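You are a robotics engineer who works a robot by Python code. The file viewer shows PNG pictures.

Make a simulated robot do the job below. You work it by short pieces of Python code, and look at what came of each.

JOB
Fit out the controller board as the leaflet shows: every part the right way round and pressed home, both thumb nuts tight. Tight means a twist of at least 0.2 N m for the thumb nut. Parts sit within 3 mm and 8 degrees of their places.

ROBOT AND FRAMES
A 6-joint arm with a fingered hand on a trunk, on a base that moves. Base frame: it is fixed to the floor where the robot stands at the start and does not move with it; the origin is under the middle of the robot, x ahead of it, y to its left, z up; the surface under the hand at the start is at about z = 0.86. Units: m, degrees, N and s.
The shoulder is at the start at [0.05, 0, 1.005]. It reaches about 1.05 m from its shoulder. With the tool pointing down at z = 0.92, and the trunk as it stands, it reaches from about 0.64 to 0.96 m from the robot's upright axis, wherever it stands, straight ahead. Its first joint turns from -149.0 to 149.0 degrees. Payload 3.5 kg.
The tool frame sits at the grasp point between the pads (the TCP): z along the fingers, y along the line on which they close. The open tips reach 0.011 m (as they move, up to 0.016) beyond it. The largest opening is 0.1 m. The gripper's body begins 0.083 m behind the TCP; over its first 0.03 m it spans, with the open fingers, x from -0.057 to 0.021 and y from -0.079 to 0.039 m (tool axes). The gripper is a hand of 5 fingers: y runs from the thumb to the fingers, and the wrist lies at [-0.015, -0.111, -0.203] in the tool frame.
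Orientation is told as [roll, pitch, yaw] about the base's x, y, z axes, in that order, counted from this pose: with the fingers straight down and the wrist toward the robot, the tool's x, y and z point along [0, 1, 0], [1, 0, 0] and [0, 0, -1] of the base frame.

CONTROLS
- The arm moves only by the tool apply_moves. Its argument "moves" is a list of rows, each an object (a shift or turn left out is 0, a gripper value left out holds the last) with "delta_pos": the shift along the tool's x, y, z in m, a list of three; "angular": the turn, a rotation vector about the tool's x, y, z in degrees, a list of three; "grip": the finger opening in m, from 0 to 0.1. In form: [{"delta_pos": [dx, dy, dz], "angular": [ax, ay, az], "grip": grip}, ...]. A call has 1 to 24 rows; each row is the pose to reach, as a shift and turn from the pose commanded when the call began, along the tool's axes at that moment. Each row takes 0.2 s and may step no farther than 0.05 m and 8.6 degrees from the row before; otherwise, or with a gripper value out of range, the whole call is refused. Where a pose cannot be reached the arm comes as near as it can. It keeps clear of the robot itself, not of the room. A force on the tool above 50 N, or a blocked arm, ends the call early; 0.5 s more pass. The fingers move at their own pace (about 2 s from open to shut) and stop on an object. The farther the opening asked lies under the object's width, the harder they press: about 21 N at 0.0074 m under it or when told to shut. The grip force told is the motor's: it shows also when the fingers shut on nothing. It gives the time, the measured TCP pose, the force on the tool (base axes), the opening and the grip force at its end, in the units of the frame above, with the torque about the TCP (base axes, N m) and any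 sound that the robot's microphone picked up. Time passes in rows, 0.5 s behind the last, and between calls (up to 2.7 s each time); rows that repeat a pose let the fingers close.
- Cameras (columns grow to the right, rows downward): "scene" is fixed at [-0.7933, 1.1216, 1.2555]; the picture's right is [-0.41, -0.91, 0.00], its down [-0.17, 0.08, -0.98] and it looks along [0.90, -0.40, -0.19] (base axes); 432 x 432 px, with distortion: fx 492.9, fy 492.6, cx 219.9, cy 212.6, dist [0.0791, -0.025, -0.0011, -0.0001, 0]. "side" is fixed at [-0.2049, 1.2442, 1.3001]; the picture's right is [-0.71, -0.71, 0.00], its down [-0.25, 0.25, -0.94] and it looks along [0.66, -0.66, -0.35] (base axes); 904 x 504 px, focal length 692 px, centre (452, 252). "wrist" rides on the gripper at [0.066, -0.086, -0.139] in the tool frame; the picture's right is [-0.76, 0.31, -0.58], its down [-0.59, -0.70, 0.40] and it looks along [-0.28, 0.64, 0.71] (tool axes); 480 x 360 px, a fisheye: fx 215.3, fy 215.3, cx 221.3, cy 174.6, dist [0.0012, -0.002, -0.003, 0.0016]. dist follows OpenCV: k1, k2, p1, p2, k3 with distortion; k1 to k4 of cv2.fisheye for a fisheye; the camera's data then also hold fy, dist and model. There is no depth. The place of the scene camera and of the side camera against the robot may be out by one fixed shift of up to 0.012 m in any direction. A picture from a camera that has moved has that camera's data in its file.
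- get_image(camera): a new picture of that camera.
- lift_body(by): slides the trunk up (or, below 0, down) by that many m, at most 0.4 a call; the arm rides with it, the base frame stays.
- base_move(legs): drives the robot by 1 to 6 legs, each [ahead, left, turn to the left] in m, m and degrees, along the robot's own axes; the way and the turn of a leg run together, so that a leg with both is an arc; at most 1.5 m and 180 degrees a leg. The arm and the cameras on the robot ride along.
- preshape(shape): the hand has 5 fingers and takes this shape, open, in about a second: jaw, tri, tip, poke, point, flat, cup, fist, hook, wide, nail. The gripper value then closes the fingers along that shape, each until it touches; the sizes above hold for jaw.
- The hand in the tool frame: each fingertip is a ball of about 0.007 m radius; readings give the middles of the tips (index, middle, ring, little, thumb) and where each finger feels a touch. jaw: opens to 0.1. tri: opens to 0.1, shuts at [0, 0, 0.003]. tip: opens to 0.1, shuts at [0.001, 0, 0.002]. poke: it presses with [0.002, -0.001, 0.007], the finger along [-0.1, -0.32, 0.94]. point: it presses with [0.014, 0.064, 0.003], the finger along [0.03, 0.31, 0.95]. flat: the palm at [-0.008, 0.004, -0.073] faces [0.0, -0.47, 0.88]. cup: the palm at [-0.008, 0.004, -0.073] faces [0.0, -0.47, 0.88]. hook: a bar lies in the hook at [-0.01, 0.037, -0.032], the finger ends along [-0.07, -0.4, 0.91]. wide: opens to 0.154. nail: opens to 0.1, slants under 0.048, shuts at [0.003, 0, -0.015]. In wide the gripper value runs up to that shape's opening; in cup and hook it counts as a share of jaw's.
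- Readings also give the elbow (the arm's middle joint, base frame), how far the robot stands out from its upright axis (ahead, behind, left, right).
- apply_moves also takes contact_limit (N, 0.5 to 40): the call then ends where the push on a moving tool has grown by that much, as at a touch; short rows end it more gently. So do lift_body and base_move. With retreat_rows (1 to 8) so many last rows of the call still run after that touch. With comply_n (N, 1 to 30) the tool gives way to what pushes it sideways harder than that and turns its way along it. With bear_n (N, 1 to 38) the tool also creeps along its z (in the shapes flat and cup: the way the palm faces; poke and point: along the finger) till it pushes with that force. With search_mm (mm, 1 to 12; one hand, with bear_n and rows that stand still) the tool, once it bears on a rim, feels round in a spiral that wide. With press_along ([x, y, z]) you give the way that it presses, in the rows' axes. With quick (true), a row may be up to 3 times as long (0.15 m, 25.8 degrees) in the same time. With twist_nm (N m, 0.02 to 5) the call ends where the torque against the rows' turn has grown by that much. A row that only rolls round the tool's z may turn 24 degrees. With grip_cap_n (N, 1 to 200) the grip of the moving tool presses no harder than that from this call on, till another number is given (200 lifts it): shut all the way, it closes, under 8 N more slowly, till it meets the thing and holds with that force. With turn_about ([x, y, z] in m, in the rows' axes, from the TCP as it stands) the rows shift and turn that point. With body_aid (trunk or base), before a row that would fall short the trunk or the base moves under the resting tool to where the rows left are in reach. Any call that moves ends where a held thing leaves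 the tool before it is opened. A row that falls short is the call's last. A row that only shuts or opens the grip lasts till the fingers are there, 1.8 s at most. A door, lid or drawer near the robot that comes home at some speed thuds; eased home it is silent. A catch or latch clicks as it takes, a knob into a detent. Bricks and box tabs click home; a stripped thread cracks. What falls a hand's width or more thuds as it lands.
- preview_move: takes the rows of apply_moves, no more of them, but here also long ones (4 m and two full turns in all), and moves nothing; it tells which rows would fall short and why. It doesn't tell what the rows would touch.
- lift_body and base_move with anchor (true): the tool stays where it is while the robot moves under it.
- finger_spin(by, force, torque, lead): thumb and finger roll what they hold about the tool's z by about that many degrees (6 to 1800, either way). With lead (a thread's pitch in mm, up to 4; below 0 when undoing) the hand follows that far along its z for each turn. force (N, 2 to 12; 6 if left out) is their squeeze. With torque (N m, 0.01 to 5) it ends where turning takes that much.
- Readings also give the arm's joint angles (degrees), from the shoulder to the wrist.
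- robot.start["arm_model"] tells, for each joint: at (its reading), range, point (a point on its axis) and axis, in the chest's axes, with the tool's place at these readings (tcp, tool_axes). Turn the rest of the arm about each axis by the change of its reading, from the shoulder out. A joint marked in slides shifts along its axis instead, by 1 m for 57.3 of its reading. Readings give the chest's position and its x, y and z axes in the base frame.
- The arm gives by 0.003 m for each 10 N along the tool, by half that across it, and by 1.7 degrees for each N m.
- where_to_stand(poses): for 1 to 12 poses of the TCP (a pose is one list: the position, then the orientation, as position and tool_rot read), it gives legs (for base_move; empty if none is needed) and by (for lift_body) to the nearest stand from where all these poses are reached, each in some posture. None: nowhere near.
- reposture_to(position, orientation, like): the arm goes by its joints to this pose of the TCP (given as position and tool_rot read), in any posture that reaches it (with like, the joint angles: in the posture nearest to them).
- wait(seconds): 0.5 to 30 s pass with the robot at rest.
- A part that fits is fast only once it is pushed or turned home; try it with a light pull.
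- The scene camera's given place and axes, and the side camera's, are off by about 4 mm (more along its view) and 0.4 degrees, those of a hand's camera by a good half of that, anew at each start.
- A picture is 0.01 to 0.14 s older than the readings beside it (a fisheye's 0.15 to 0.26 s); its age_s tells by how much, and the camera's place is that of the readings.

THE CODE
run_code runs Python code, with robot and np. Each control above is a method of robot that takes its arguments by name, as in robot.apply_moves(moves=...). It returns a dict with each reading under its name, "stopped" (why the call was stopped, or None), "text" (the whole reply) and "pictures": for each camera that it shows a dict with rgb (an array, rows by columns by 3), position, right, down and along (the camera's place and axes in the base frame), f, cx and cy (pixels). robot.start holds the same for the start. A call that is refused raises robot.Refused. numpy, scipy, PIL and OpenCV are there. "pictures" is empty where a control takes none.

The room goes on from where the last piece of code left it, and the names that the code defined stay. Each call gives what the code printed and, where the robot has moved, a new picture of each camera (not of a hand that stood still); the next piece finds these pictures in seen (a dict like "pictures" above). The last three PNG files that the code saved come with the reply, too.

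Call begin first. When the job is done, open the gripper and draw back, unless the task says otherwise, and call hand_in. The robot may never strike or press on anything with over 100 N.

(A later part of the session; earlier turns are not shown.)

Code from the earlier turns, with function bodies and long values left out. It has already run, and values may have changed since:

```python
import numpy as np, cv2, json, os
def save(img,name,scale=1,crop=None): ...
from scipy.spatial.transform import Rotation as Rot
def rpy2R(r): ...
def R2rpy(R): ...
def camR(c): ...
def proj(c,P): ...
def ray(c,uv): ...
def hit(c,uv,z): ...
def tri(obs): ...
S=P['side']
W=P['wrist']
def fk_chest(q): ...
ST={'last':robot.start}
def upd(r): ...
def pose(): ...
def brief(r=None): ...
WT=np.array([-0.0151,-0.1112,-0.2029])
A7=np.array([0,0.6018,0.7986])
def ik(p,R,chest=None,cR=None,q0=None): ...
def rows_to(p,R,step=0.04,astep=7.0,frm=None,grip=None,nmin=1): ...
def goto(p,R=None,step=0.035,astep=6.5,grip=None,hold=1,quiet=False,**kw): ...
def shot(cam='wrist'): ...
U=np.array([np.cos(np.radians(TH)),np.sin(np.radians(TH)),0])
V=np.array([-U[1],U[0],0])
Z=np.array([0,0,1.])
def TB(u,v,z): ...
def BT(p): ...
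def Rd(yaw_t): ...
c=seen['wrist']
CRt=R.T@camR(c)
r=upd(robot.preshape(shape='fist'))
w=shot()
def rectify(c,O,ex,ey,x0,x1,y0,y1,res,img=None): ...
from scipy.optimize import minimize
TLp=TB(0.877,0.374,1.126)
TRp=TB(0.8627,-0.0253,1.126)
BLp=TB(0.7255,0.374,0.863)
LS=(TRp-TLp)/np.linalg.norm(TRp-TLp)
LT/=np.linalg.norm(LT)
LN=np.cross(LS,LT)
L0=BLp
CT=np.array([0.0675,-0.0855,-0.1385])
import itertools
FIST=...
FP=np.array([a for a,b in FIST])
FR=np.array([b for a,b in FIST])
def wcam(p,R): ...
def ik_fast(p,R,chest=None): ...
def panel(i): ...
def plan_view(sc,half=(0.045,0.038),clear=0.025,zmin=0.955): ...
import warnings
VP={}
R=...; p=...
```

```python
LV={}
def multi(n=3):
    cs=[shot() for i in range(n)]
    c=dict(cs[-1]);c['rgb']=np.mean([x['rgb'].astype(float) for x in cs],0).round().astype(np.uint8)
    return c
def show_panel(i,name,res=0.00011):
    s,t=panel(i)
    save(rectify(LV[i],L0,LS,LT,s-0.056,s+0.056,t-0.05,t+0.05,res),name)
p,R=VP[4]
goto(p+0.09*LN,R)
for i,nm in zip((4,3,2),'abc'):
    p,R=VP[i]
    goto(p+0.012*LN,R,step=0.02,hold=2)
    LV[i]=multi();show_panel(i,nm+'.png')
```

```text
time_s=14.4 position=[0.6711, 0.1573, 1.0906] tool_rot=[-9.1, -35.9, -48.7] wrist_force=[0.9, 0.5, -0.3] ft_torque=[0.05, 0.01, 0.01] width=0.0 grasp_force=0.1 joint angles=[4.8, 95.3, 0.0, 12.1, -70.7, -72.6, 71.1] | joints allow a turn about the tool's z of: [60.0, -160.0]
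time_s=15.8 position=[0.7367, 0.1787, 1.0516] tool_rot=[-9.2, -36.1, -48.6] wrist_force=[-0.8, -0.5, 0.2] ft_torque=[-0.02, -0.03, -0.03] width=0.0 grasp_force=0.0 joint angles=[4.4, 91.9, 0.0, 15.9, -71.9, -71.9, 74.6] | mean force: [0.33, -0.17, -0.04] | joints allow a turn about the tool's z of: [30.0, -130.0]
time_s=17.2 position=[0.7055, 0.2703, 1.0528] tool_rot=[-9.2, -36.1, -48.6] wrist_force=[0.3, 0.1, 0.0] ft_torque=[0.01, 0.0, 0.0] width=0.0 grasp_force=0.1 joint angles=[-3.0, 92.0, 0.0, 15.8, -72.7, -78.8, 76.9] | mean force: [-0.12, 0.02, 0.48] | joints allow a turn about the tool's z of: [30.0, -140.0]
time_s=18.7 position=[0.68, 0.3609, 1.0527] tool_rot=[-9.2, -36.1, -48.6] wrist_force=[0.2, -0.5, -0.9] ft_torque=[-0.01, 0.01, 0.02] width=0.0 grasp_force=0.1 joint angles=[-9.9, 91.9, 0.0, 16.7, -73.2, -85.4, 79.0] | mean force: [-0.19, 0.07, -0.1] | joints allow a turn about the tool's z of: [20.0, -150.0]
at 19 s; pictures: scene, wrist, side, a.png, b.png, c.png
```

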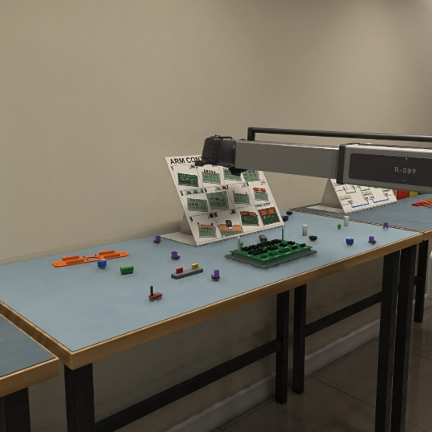

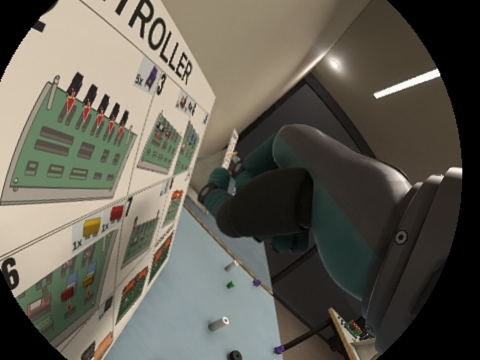

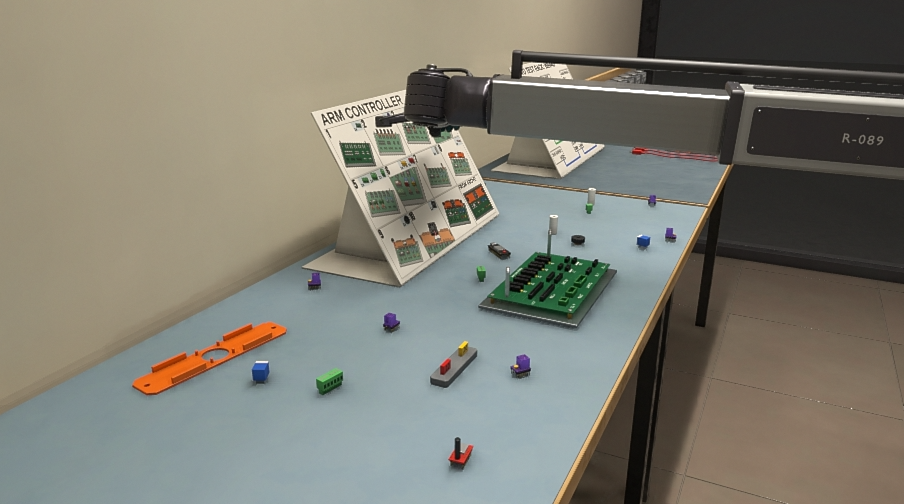

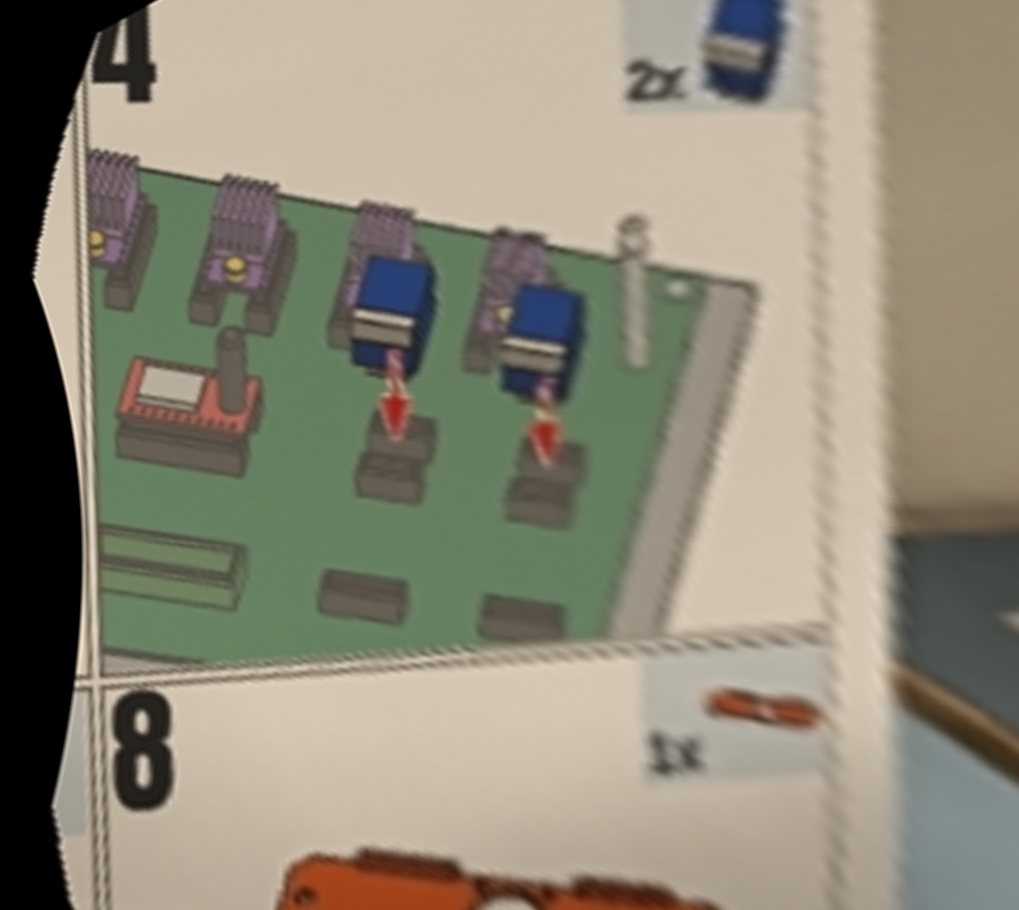

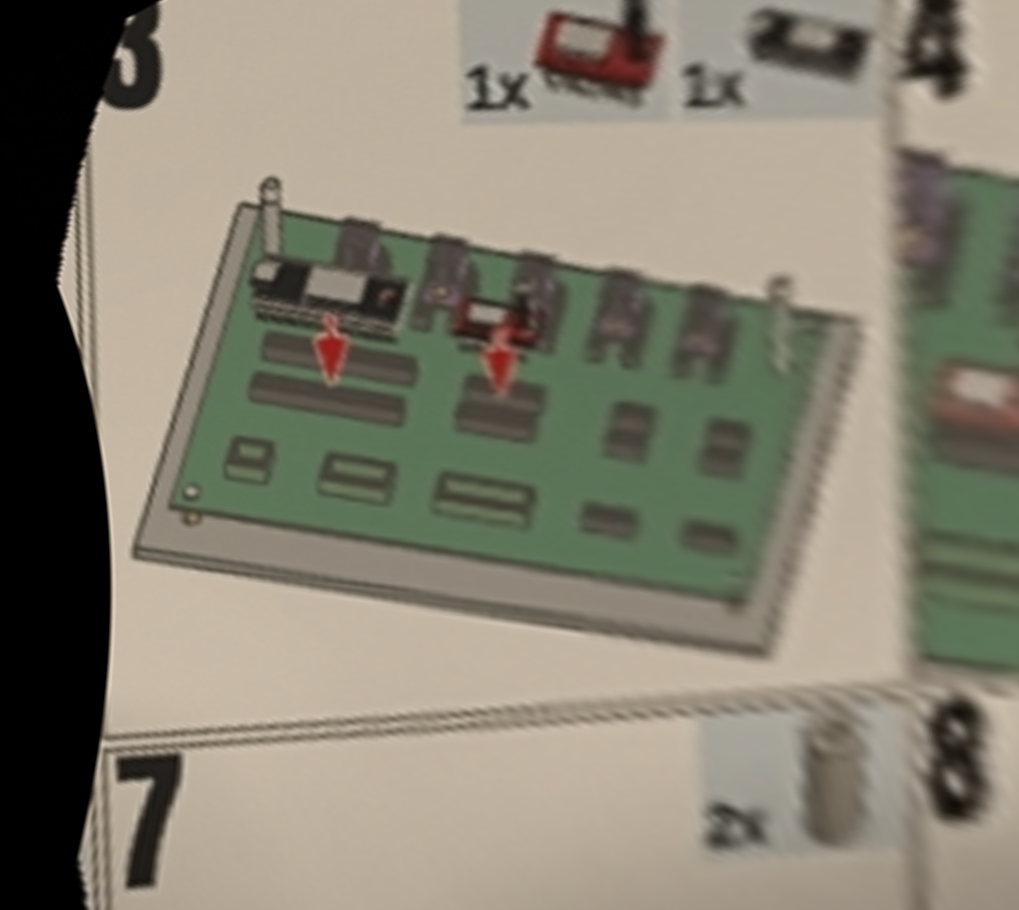

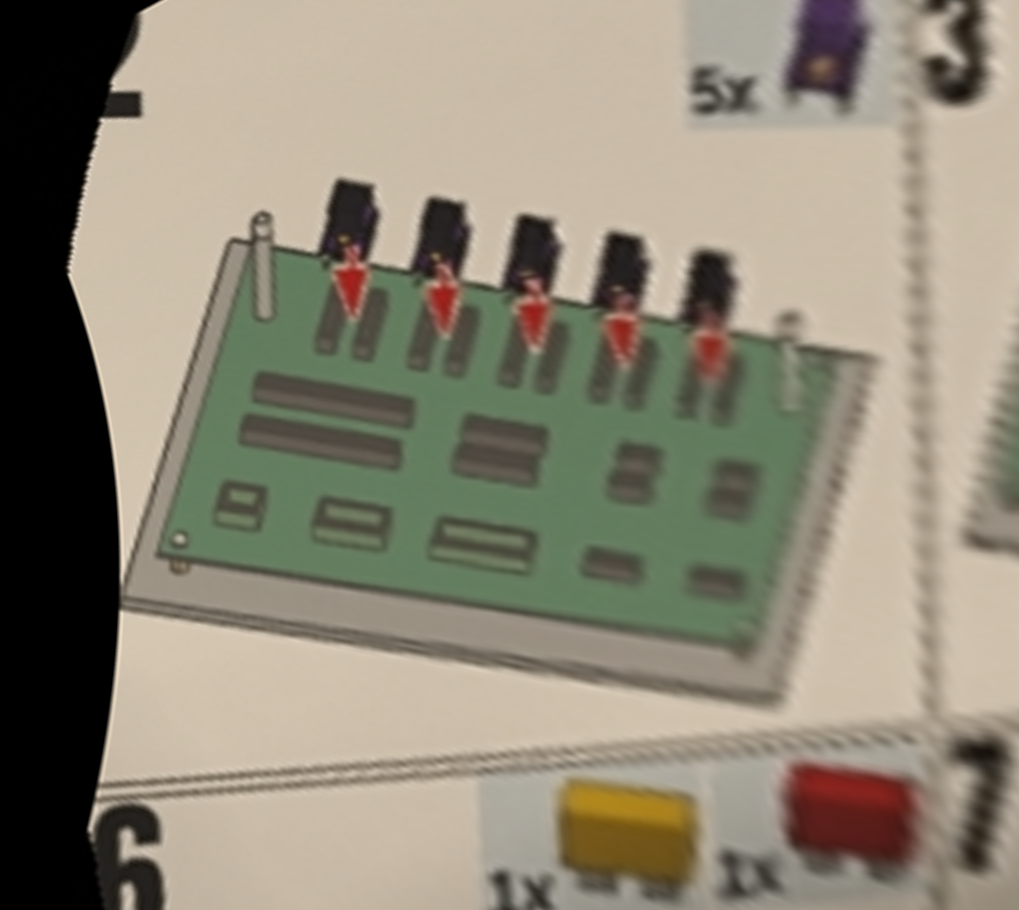

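```python
p,R=VP[6]
goto(pose()[0]+0.02*LN,quiet=True)
goto(p+0.03*LN,R)
for i,nm in zip((5,6,7,8),'abdc'):
    p,R=VP[i]
    goto(p+0.006*LN+0.012*LS+0.004*LT,R,step=0.02,hold=2)
    LV[i]=multi();show_panel(i,nm+'.png')
show_panel(5,'a.png');show_panel(6,'b.png');show_panel(8,'c.png')
```

```text
time_s=20.4 position=[0.6151, 0.3479, 0.9954] tool_rot=[-20.9, -24.4, -43.6] wrist_force=[-0.3, -0.5, 0.5] ft_torque=[-0.02, 0.0, -0.01] width=0.0 grasp_force=0.1 joint angles=[-10.1, 90.0, 0.0, 14.7, -64.5, -90.6, 69.1] | joints allow a turn about the tool's z of: [40.0, -130.0]
time_s=22.1 position=[0.61, 0.4324, 0.9824] tool_rot=[-20.5, -24.3, -43.9] wrist_force=[-0.4, 0.8, 0.4] ft_torque=[-0.03, -0.01, -0.02] width=0.0 grasp_force=0.1 joint angles=[-15.7, 89.2, 0.0, 17.0, -64.0, -95.2, 72.7] | mean force: [-0.52, 0.29, -0.13] | joints allow a turn about the tool's z of: [20.0, -130.0]
time_s=23.5 position=[0.6404, 0.3418, 0.9871] tool_rot=[-20.9, -24.4, -43.7] wrist_force=[0.8, -1.4, -0.2] ft_torque=[0.01, 0.01, -0.03] width=0.0 grasp_force=0.0 joint angles=[-8.7, 89.4, 0.0, 15.9, -64.5, -89.2, 69.1] | mean force: [0.49, -0.06, -0.34] | joints allow a turn about the tool's z of: [30.0, -130.0]
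time_s=25.0 position=[0.6687, 0.2473, 0.9839] tool_rot=[-21.0, -24.5, -43.6] wrist_force=[0.0, -0.2, 0.4] ft_torque=[-0.02, 0.0, 0.0] width=0.0 grasp_force=0.1 joint angles=[-1.3, 89.2, 0.0, 15.1, -64.3, -82.4, 66.1] | mean force: [-0.13, -0.54, -0.2] | joints allow a turn about the tool's z of: [30.0, -130.0]
time_s=26.5 position=[0.6958, 0.1548, 0.9847] tool_rot=[-20.6, -24.3, -43.8] wrist_force=[0.1, -0.3, -0.3] ft_torque=[-0.02, -0.03, 0.01] width=0.0 grasp_force=0.1 joint angles=[6.2, 89.4, 0.0, 15.1, -63.4, -75.7, 62.9] | mean force: [-0.31, -0.14, -0.43] | joints allow a turn about the tool's z of: [30.0, -130.0]
at 27 s; pictures: scene, wrist, side, a.png, b.png, c.png
```

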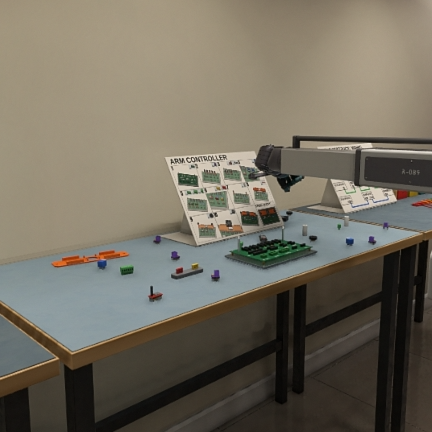

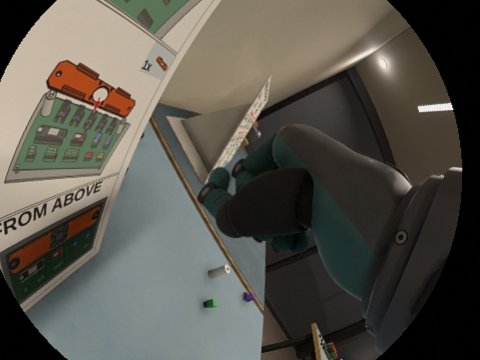

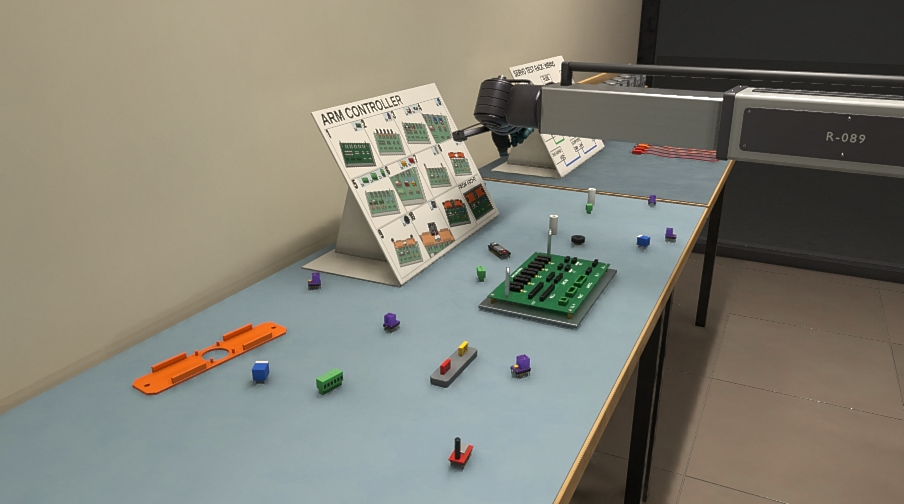

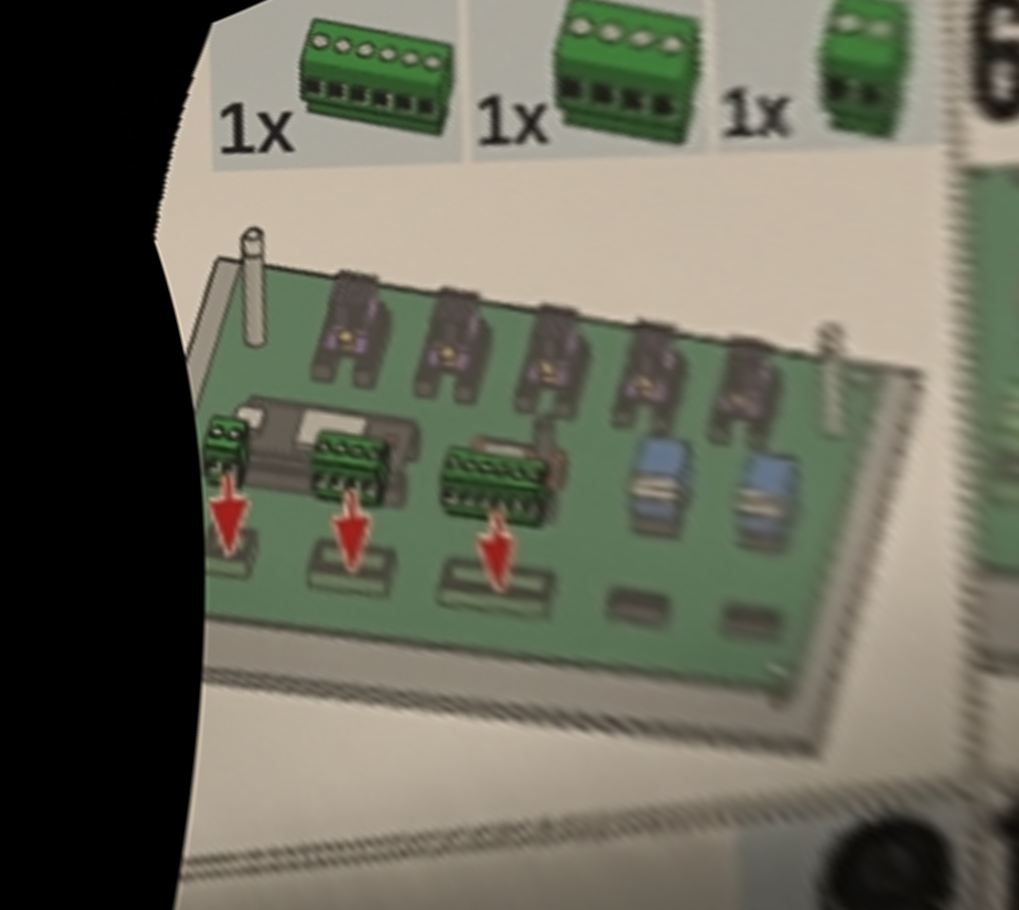

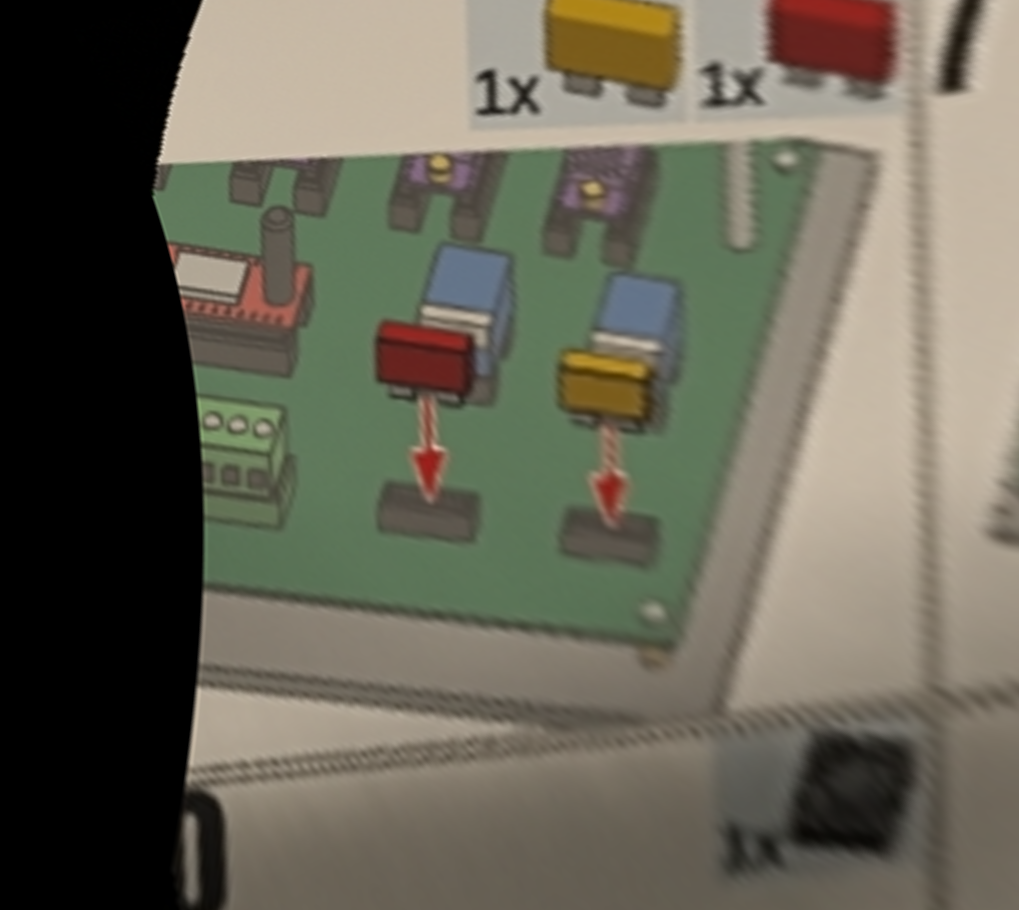

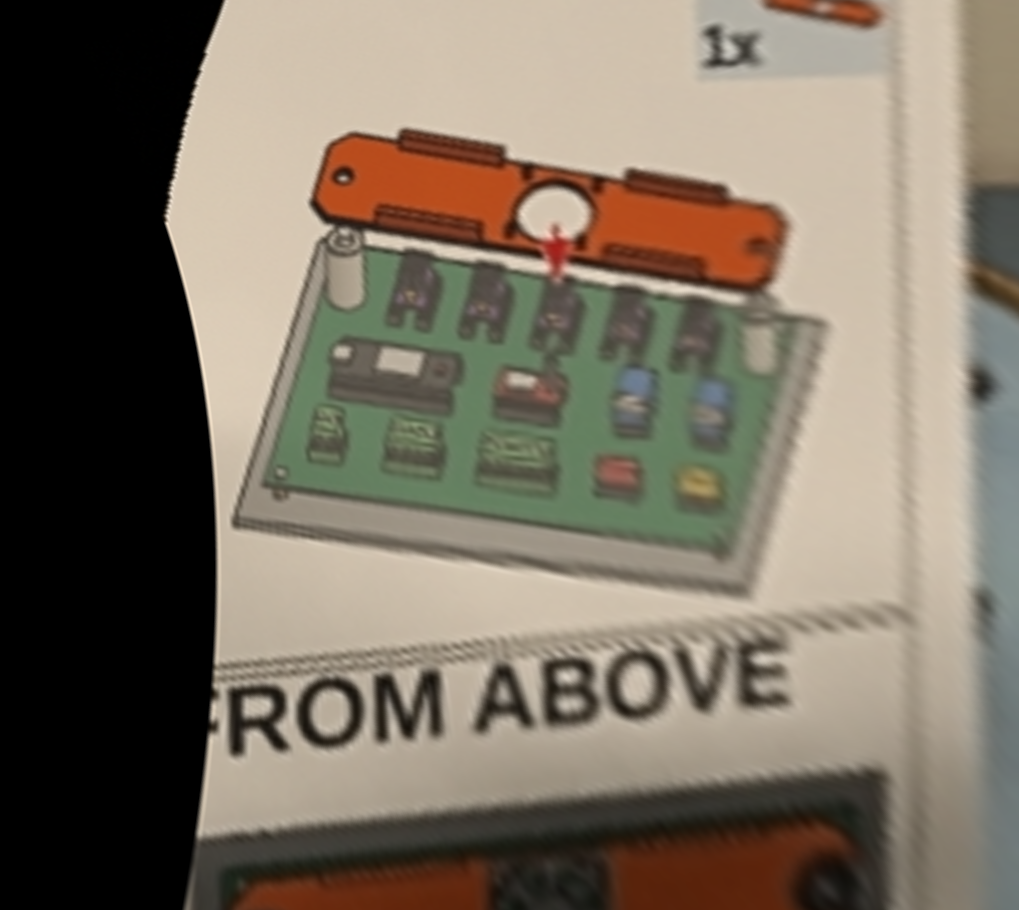

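```python
goto(pose()[0]+0.05*LN,quiet=True)
p10,R10=VP[10]
goto(p10+2*0.0965*LS+0.05*LN,R10)
for i in (12,11,10,9):
    goto(p10+(i-10)*0.0965*LS+0.003*Z,R10,step=0.02,hold=2)
    LV[i]=multi()
show_panel(10,'a.png');show_panel(11,'b.png');show_panel(12,'c.png')
```

```text
time_s=29.6 position=[0.6349, 0.1541, 1.0053] tool_rot=[-59.2, -8.2, 1.8] wrist_force=[0.0, 0.3, 0.0] ft_torque=[0.03, 0.02, -0.03] width=0.0 grasp_force=0.1 joint angles=[4.6, 88.1, 0.0, 9.5, -69.5, -59.7, 17.2] | joints allow a turn about the tool's z of: [100.0, -80.0]
time_s=30.7 position=[0.679, 0.1674, 0.9858] tool_rot=[-58.6, -8.1, 1.5] wrist_force=[-0.3, 0.2, 0.3] ft_torque=[-0.03, -0.04, 0.02] width=0.0 grasp_force=0.1 joint angles=[4.6, 86.8, 0.0, 12.1, -69.5, -59.5, 18.7] | mean force: [0.11, 0.24, -0.31] | joints allow a turn about the tool's z of: [80.0, -80.0]
time_s=32.2 position=[0.6484, 0.2604, 0.9849] tool_rot=[-59.1, -8.3, 2.1] wrist_force=[-0.9, 0.3, -0.8] ft_torque=[-0.04, 0.05, 0.0] width=0.0 grasp_force=0.1 joint angles=[-3.6, 86.6, 0.0, 12.1, -71.0, -66.6, 21.8] | mean force: [-0.46, -0.07, -0.03] | joints allow a turn about the tool's z of: [80.0, -80.0]
time_s=33.7 position=[0.6214, 0.3511, 0.9832] tool_rot=[-59.1, -8.3, 2.1] wrist_force=[0.2, 0.0, -0.3] ft_torque=[0.01, 0.01, -0.02] width=0.0 grasp_force=0.0 joint angles=[-11.3, 86.6, 0.0, 13.0, -71.5, -73.9, 24.4] | mean force: [0.14, 0.39, 0.42] | joints allow a turn about the tool's z of: [70.0, -80.0]
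time_s=36.0 position=[0.5947, 0.4462, 0.985] tool_rot=[-58.8, -8.2, 1.8] wrist_force=[1.3, -0.4, -0.2] ft_torque=[-0.03, -0.02, -0.01] width=0.0 grasp_force=0.2 joint angles=[-18.7, 86.9, 0.0, 14.7, -71.3, -81.2, 26.7] | mean force: [-0.16, 0.26, 0.03] | joints allow a turn about the tool's z of: [50.0, -80.0]
at 36 s; pictures: scene, wrist, side, a.png, b.png, c.png
```

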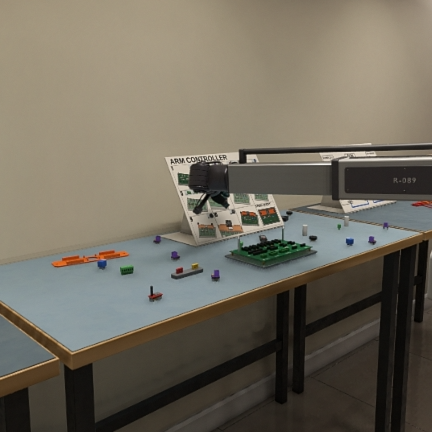

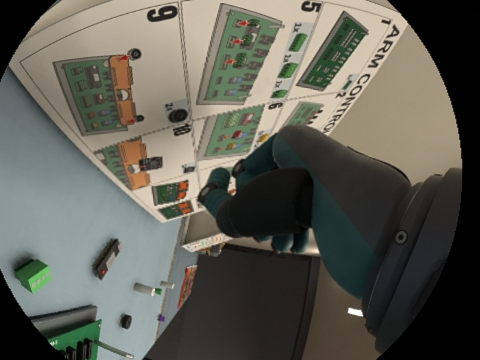

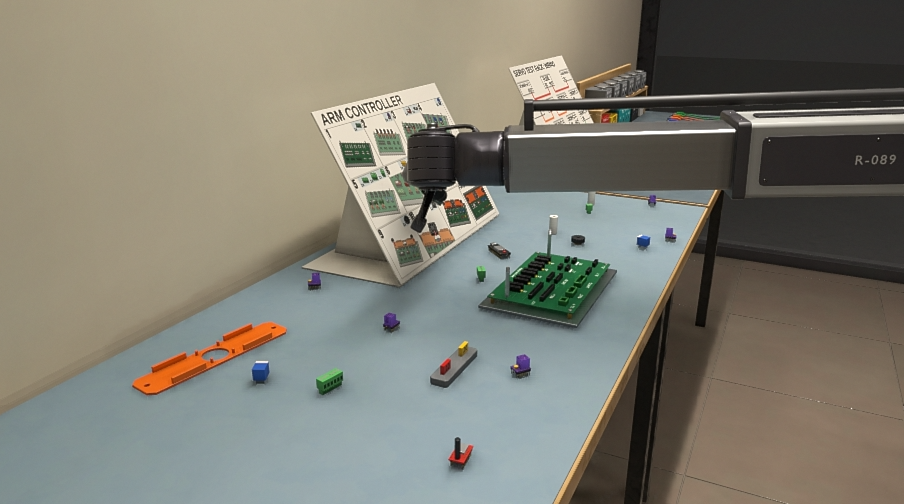

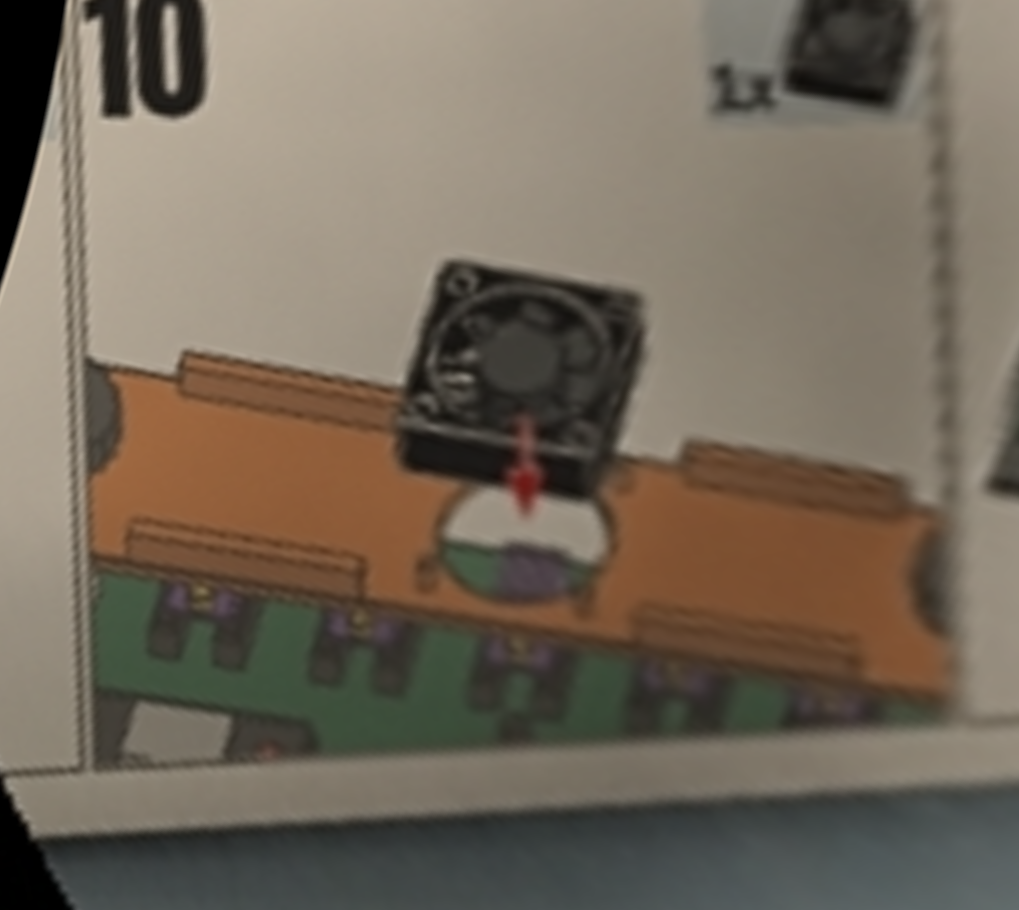

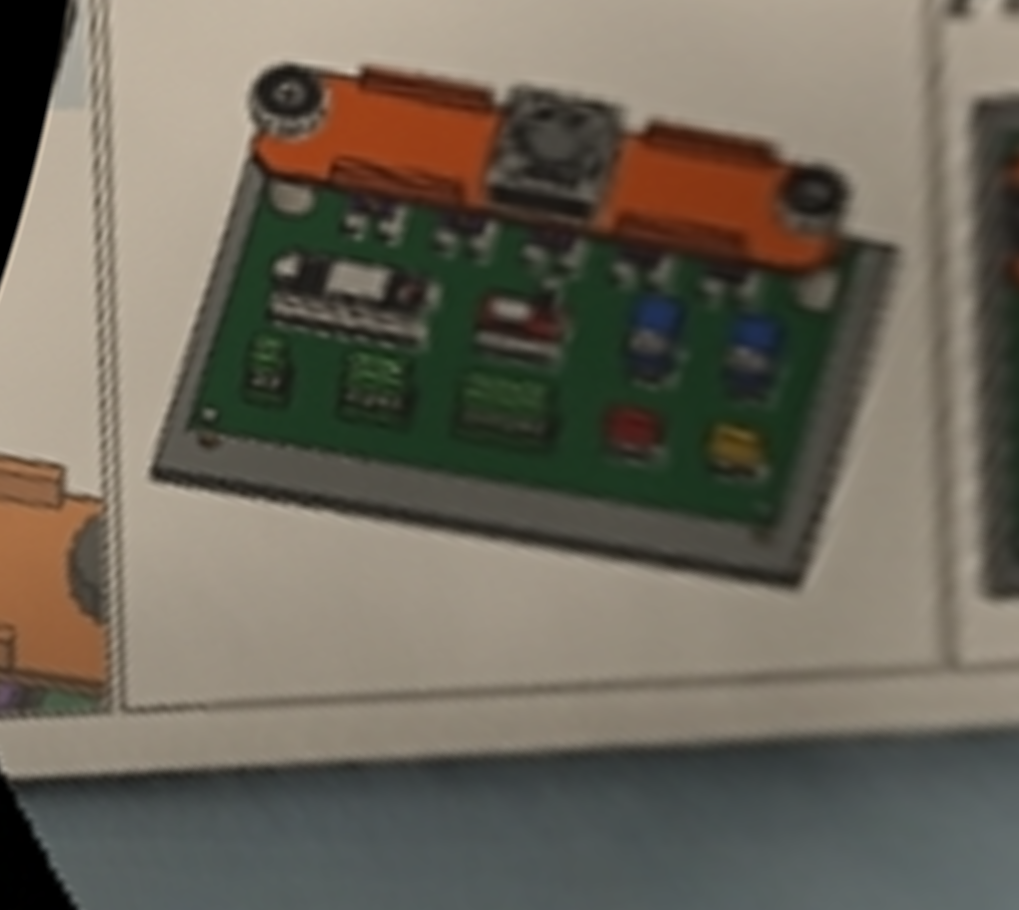

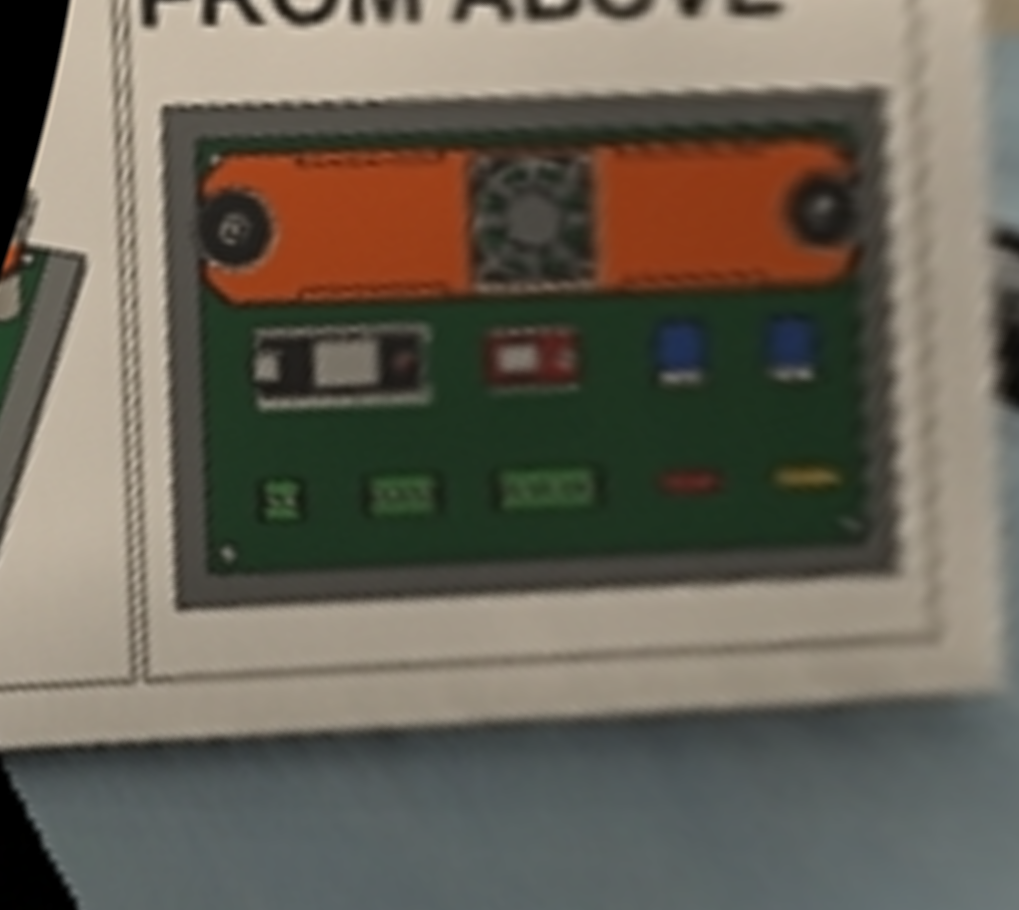

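```python
import pickle
def shot(cam='wrist'):
    r=robot.get_image(camera=cam);c=dict(r['pictures'][cam])
    c['tp'],c['tR']=pose();c['rd']={k:v for k,v in ST['last'].items() if k not in('pictures','text')}
    return c
goto(pose()[0]+0.09*LN+0.02*Z,quiet=True)
goto(TB(0.56,0.27,1.04),Rd(0))
BV=[]
goto(TB(0.56,0.22,0.95),Rd(0),hold=3)
BV.append(multi());save(BV[-1]['rgb'],'a.png',2.5)
c=BV[-1];print(c['tR'].T@(c['position']-c['tp']),Rot.from_matrix((c['tR']@CRt).T@camR(c)).as_rotvec(degrees=True))
```

```text
time_s=39.7 position=[0.4431, 0.4368, 1.0412] tool_rot=[0.0, 0.0, 18.7] wrist_force=[-0.9, -0.1, 0.7] ft_torque=[0.03, -0.03, 0.0] width=0.0 grasp_force=0.0 joint angles=[-7.0, 102.9, 0.0, 2.9, -4.4, -66.2, 7.3] | joints allow a turn about the tool's z of: [100.0, -60.0]
time_s=41.0 position=[0.4579, 0.3855, 0.9493] tool_rot=[0.0, 0.0, 18.7] wrist_force=[0.6, 0.6, -1.0] ft_torque=[0.01, -0.01, 0.01] width=0.0 grasp_force=0.2 joint angles=[-1.3, 93.0, 0.0, 1.8, -0.8, -56.1, 1.4] | mean force: [-0.14, -0.42, -0.19] | joints allow a turn about the tool's z of: [120.0, -70.0]
[ 0.0676 -0.0855 -0.14  ] [ 0.0508 -0.1237 -0.0549]
at 41 s; pictures: scene, wrist, side, a.png
```

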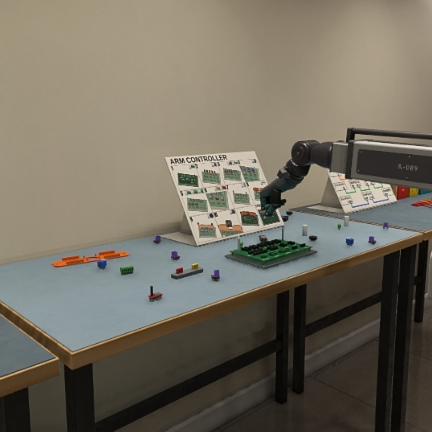

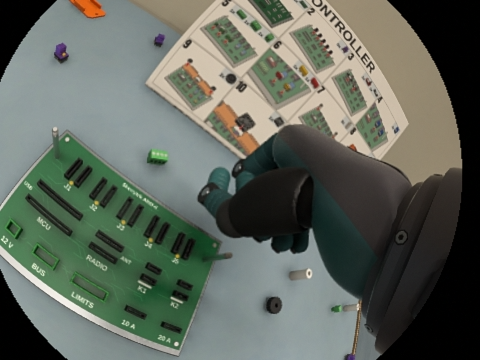

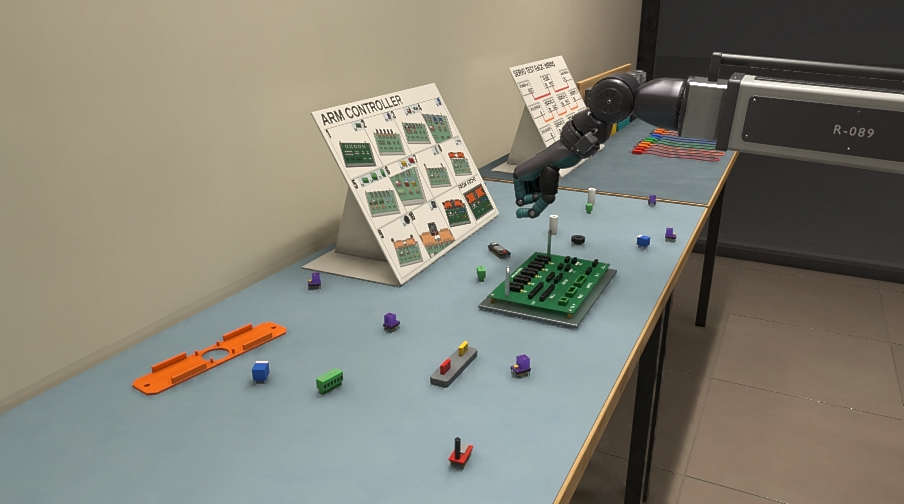

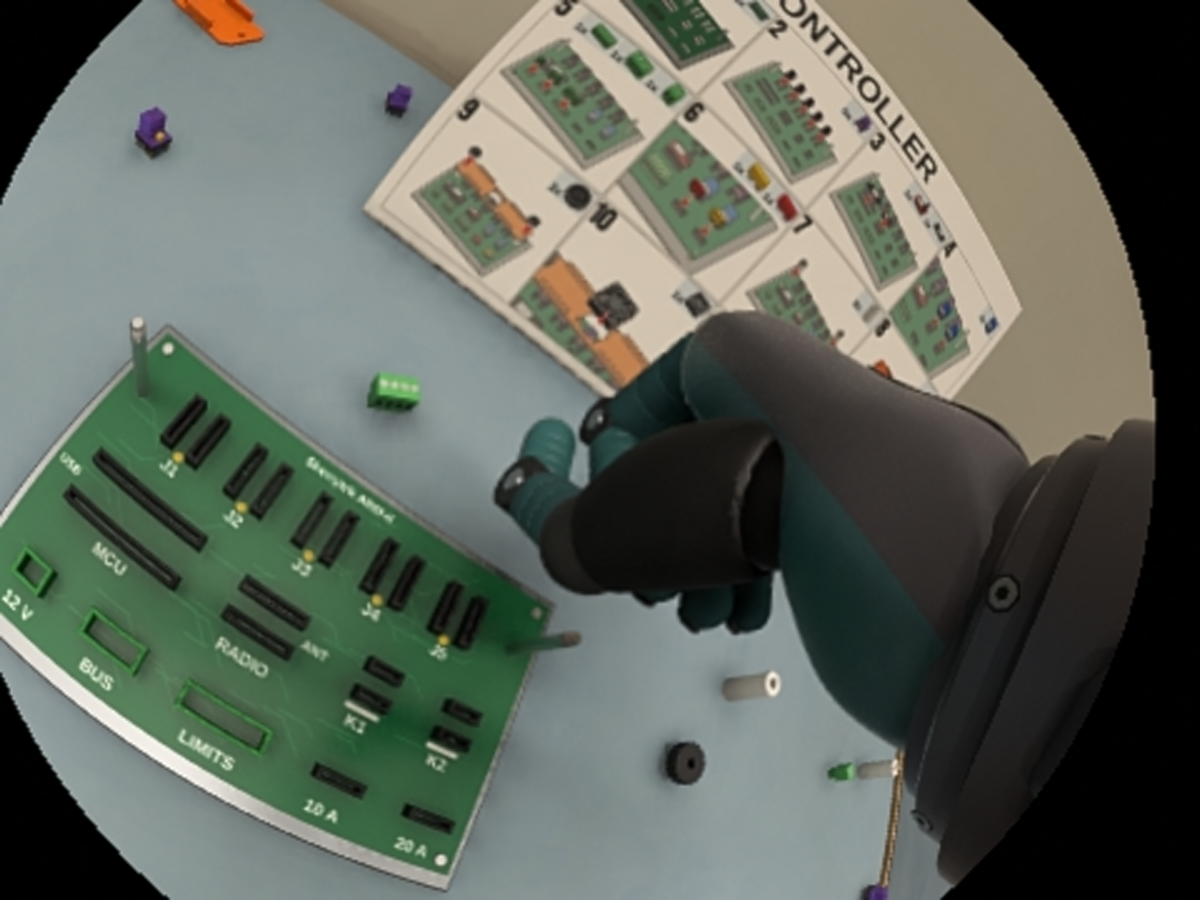

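```python
goto(pose()[0]+0.06*Z,quiet=True)
r=upd(robot.base_move(legs=[[-0.07,0,0]]));brief(r);print(BT(r['chest position']))
BC=TB(0.505,0.265,0.876)
def pose_look(target,uv,dist,R):
    c=wcam(np.zeros(3),R);d=ray(c,uv)[0]
    return target-d*dist-R@CT
def lowest(p,R): return (p[2]+FP@R[2]-FR).min()
def leafclear(p,R): return ((p+FP@R.T-L0)@LN-FR).min()
plans=[]
for yw,tx,ty in [(0,0,0),(-45,0,0),(-85,0,0),(-45,0,-25),(0,0,-30),(0,20,0),(45,0,0),(85,0,0),(45,-15,-15),(0,-20,0)]:
    R=Rd(yw)@Rot.from_euler('xy',[tx,ty],degrees=True).as_matrix()
    for dist in np.arange(0.15,0.4,0.01):
        p=pose_look(BC,(120,215),dist,R)
        if lowest(p,R)>0.955: break
    q,m=ik(p,R)
    print(yw,tx,ty,round(dist,2),BT(p),q.round(0),round(m),leafclear(p,R).round(3))
    plans.append((p,R))
```

```text
time_s=43.3 position=[0.3915, 0.3677, 1.008] tool_rot=[-0.1, 0.1, 18.8] wrist_force=[0.0, 0.2, -0.2] ft_torque=[-0.02, -0.01, -0.01] width=0.0 grasp_force=0.1 joint angles=[-1.5, 99.5, 0.0, 2.3, -1.0, -62.6, 1.6]
[-0.1868  0.1931  1.1252]
0 0 0 0.22 [0.5252 0.2006 0.9476] [  1.  93.   0.   4.   0. -56.  -1.] 40 0.178
-45 0 0 0.22 [0.4738 0.2052 0.9476] [ -9.  93.   0.   3. -31. -72.  58.] 27 0.218
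-85 0 0 0.22 [0.4426 0.2393 0.9476] [-16.  92.   0.   6. -37. -99.  97.] 16 0.259
-45 0 -25 0.21 [0.4986 0.2258 0.9595] [-15.  92.   0.   9. -44. -91.  50.] 24 0.196
0 0 -30 0.21 [0.5282 0.2401 0.962 ] [-14.  92.   0.   5. -37. -62.  12.] 46 0.179
0 20 0 0.25 [0.5499 0.2011 0.9663] [  0.  96.   0.  10.   0. -79.  -0.] 36 0.159
45 0 0 0.22 [0.5648 0.2338 0.9476] [  4.  92.   0.   9.  29. -69. -54.] 46 0.121
85 0 0 0.22 [0.5709 0.2795 0.9476] [  2.  92.   0.  13.  37. -90. -86.] 25 0.126
45 -15 -15 0.23 [0.5306 0.2332 0.9726] [  5.  91.   0.   3.  40. -52. -71.] 32 0.182
0 -20 0 0.24 [0.4874 0.2009 0.9661] [  1.  89.   0.  -2.   1. -32.  -1.] -17 0.232
at 43 s; pictures: scene, wrist, side
```

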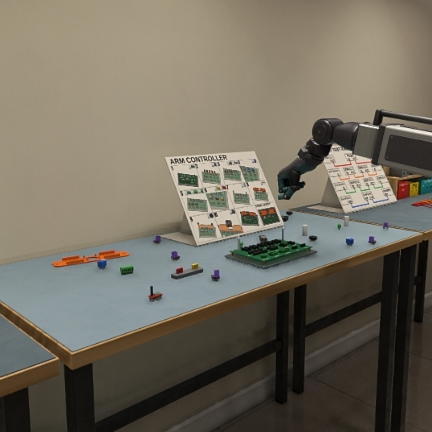

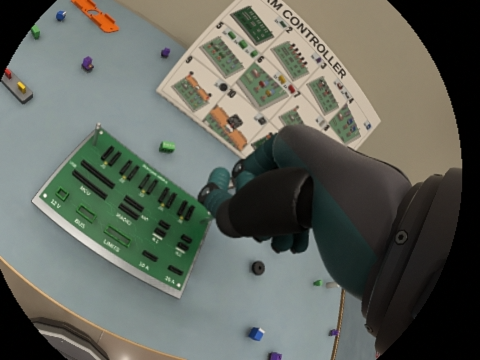

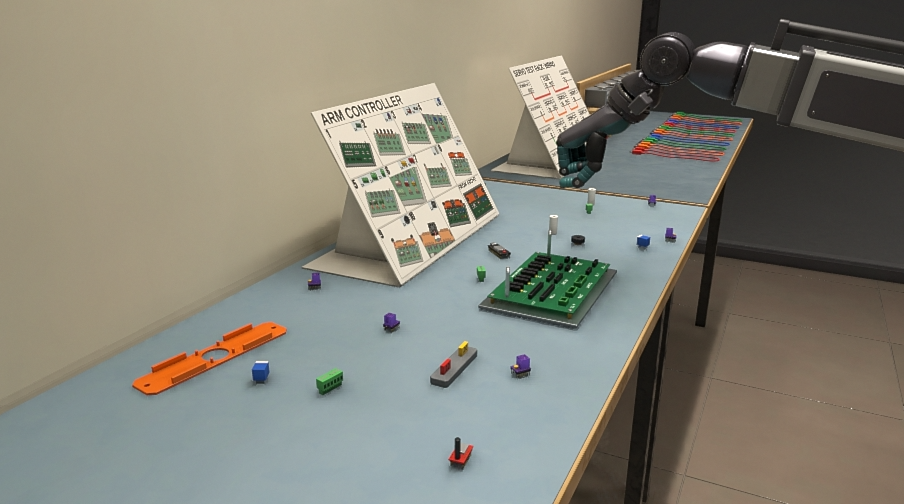

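```python
BV.append(multi())
for p,R in plans[:9]:
    r=goto(p+0.005*Z,R,hold=4,quiet=True)
    if r['stopped']: break
    c=multi();c['goal']=(p+0.005*Z,R);BV.append(c)
    print((c['tp']-p-0.005*Z)*1000,Rot.from_matrix(c['tR']@R.T).as_rotvec(degrees=True).round(2),c['tR'].T@(c['position']-c['tp']),Rot.from_matrix((c['tR']@CRt).T@camR(c)).as_rotvec(degrees=True).round(2))
def montage(ims,cols,name,scale=1):
    h=max(i.shape[0] for i in ims);w_=max(i.shape[1] for i in ims)
    rows=(len(ims)+cols-1)//cols
    M=np.zeros((rows*h,cols*w_,3),np.uint8)
    for k,i in enumerate(ims): M[(k//cols)*h:(k//cols)*h+i.shape[0],(k%cols)*w_:(k%cols)*w_+i.shape[1]]=i
    save(M,name,scale)
montage([rectify(c,TB(0.505,0.265,0.876),-V,U,-0.13,0.13,-0.09,0.09,0.0006) for c in BV],3,'a.png')
```

```text
[-0.2331 -1.0258  1.6306] [-0.16  0.16  0.1 ] [ 0.0659 -0.0864 -0.1373] [ 0.25 -0.08  0.04]
[ 1.2441 -0.7763 -1.4694] [ 0.13 -0.18  0.  ] [ 0.0667 -0.0866 -0.1384] [0.07 0.07 0.07]
[-1.4564  1.8323  0.0306] [-0.01 -0.22  0.3 ] [ 0.067  -0.0863 -0.1393] [ 0.01 -0.15 -0.06]
[1.4545 0.4509 0.3286] [ 0.09  0.4  -0.3 ] [ 0.0654 -0.0861 -0.1374] [ 0.1  -0.09 -0.16]
[-1.5778 -1.5019 -0.2646] [-0.13 -0.25 -0.2 ] [ 0.0664 -0.0847 -0.1386] [ 0.16 -0.06  0.02]
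[ 1.2186 -0.9465  0.7855] [0.02 0.22 0.37] [ 0.0661 -0.0854 -0.138 ] [ 0.09 -0.19 -0.04]
[ 0.2773 -0.1974 -0.9694] [ 0.09 -0.04 -0.2 ] [ 0.0673 -0.0835 -0.1371] [-0.02 -0.07 -0.  ]
[-0.1307  1.3262 -0.7694] [ 0.07 -0.29 -0.2 ] [ 0.0664 -0.0862 -0.1391] [ 0.03 -0.06 -0.09]
[-0.7414  0.3828  0.8905] [-0.11  0.47  0.33] [ 0.0652 -0.0845 -0.1376] [ 0.01 -0.09 -0.02]
at 63 s; pictures: scene, wrist, side, a.png
```

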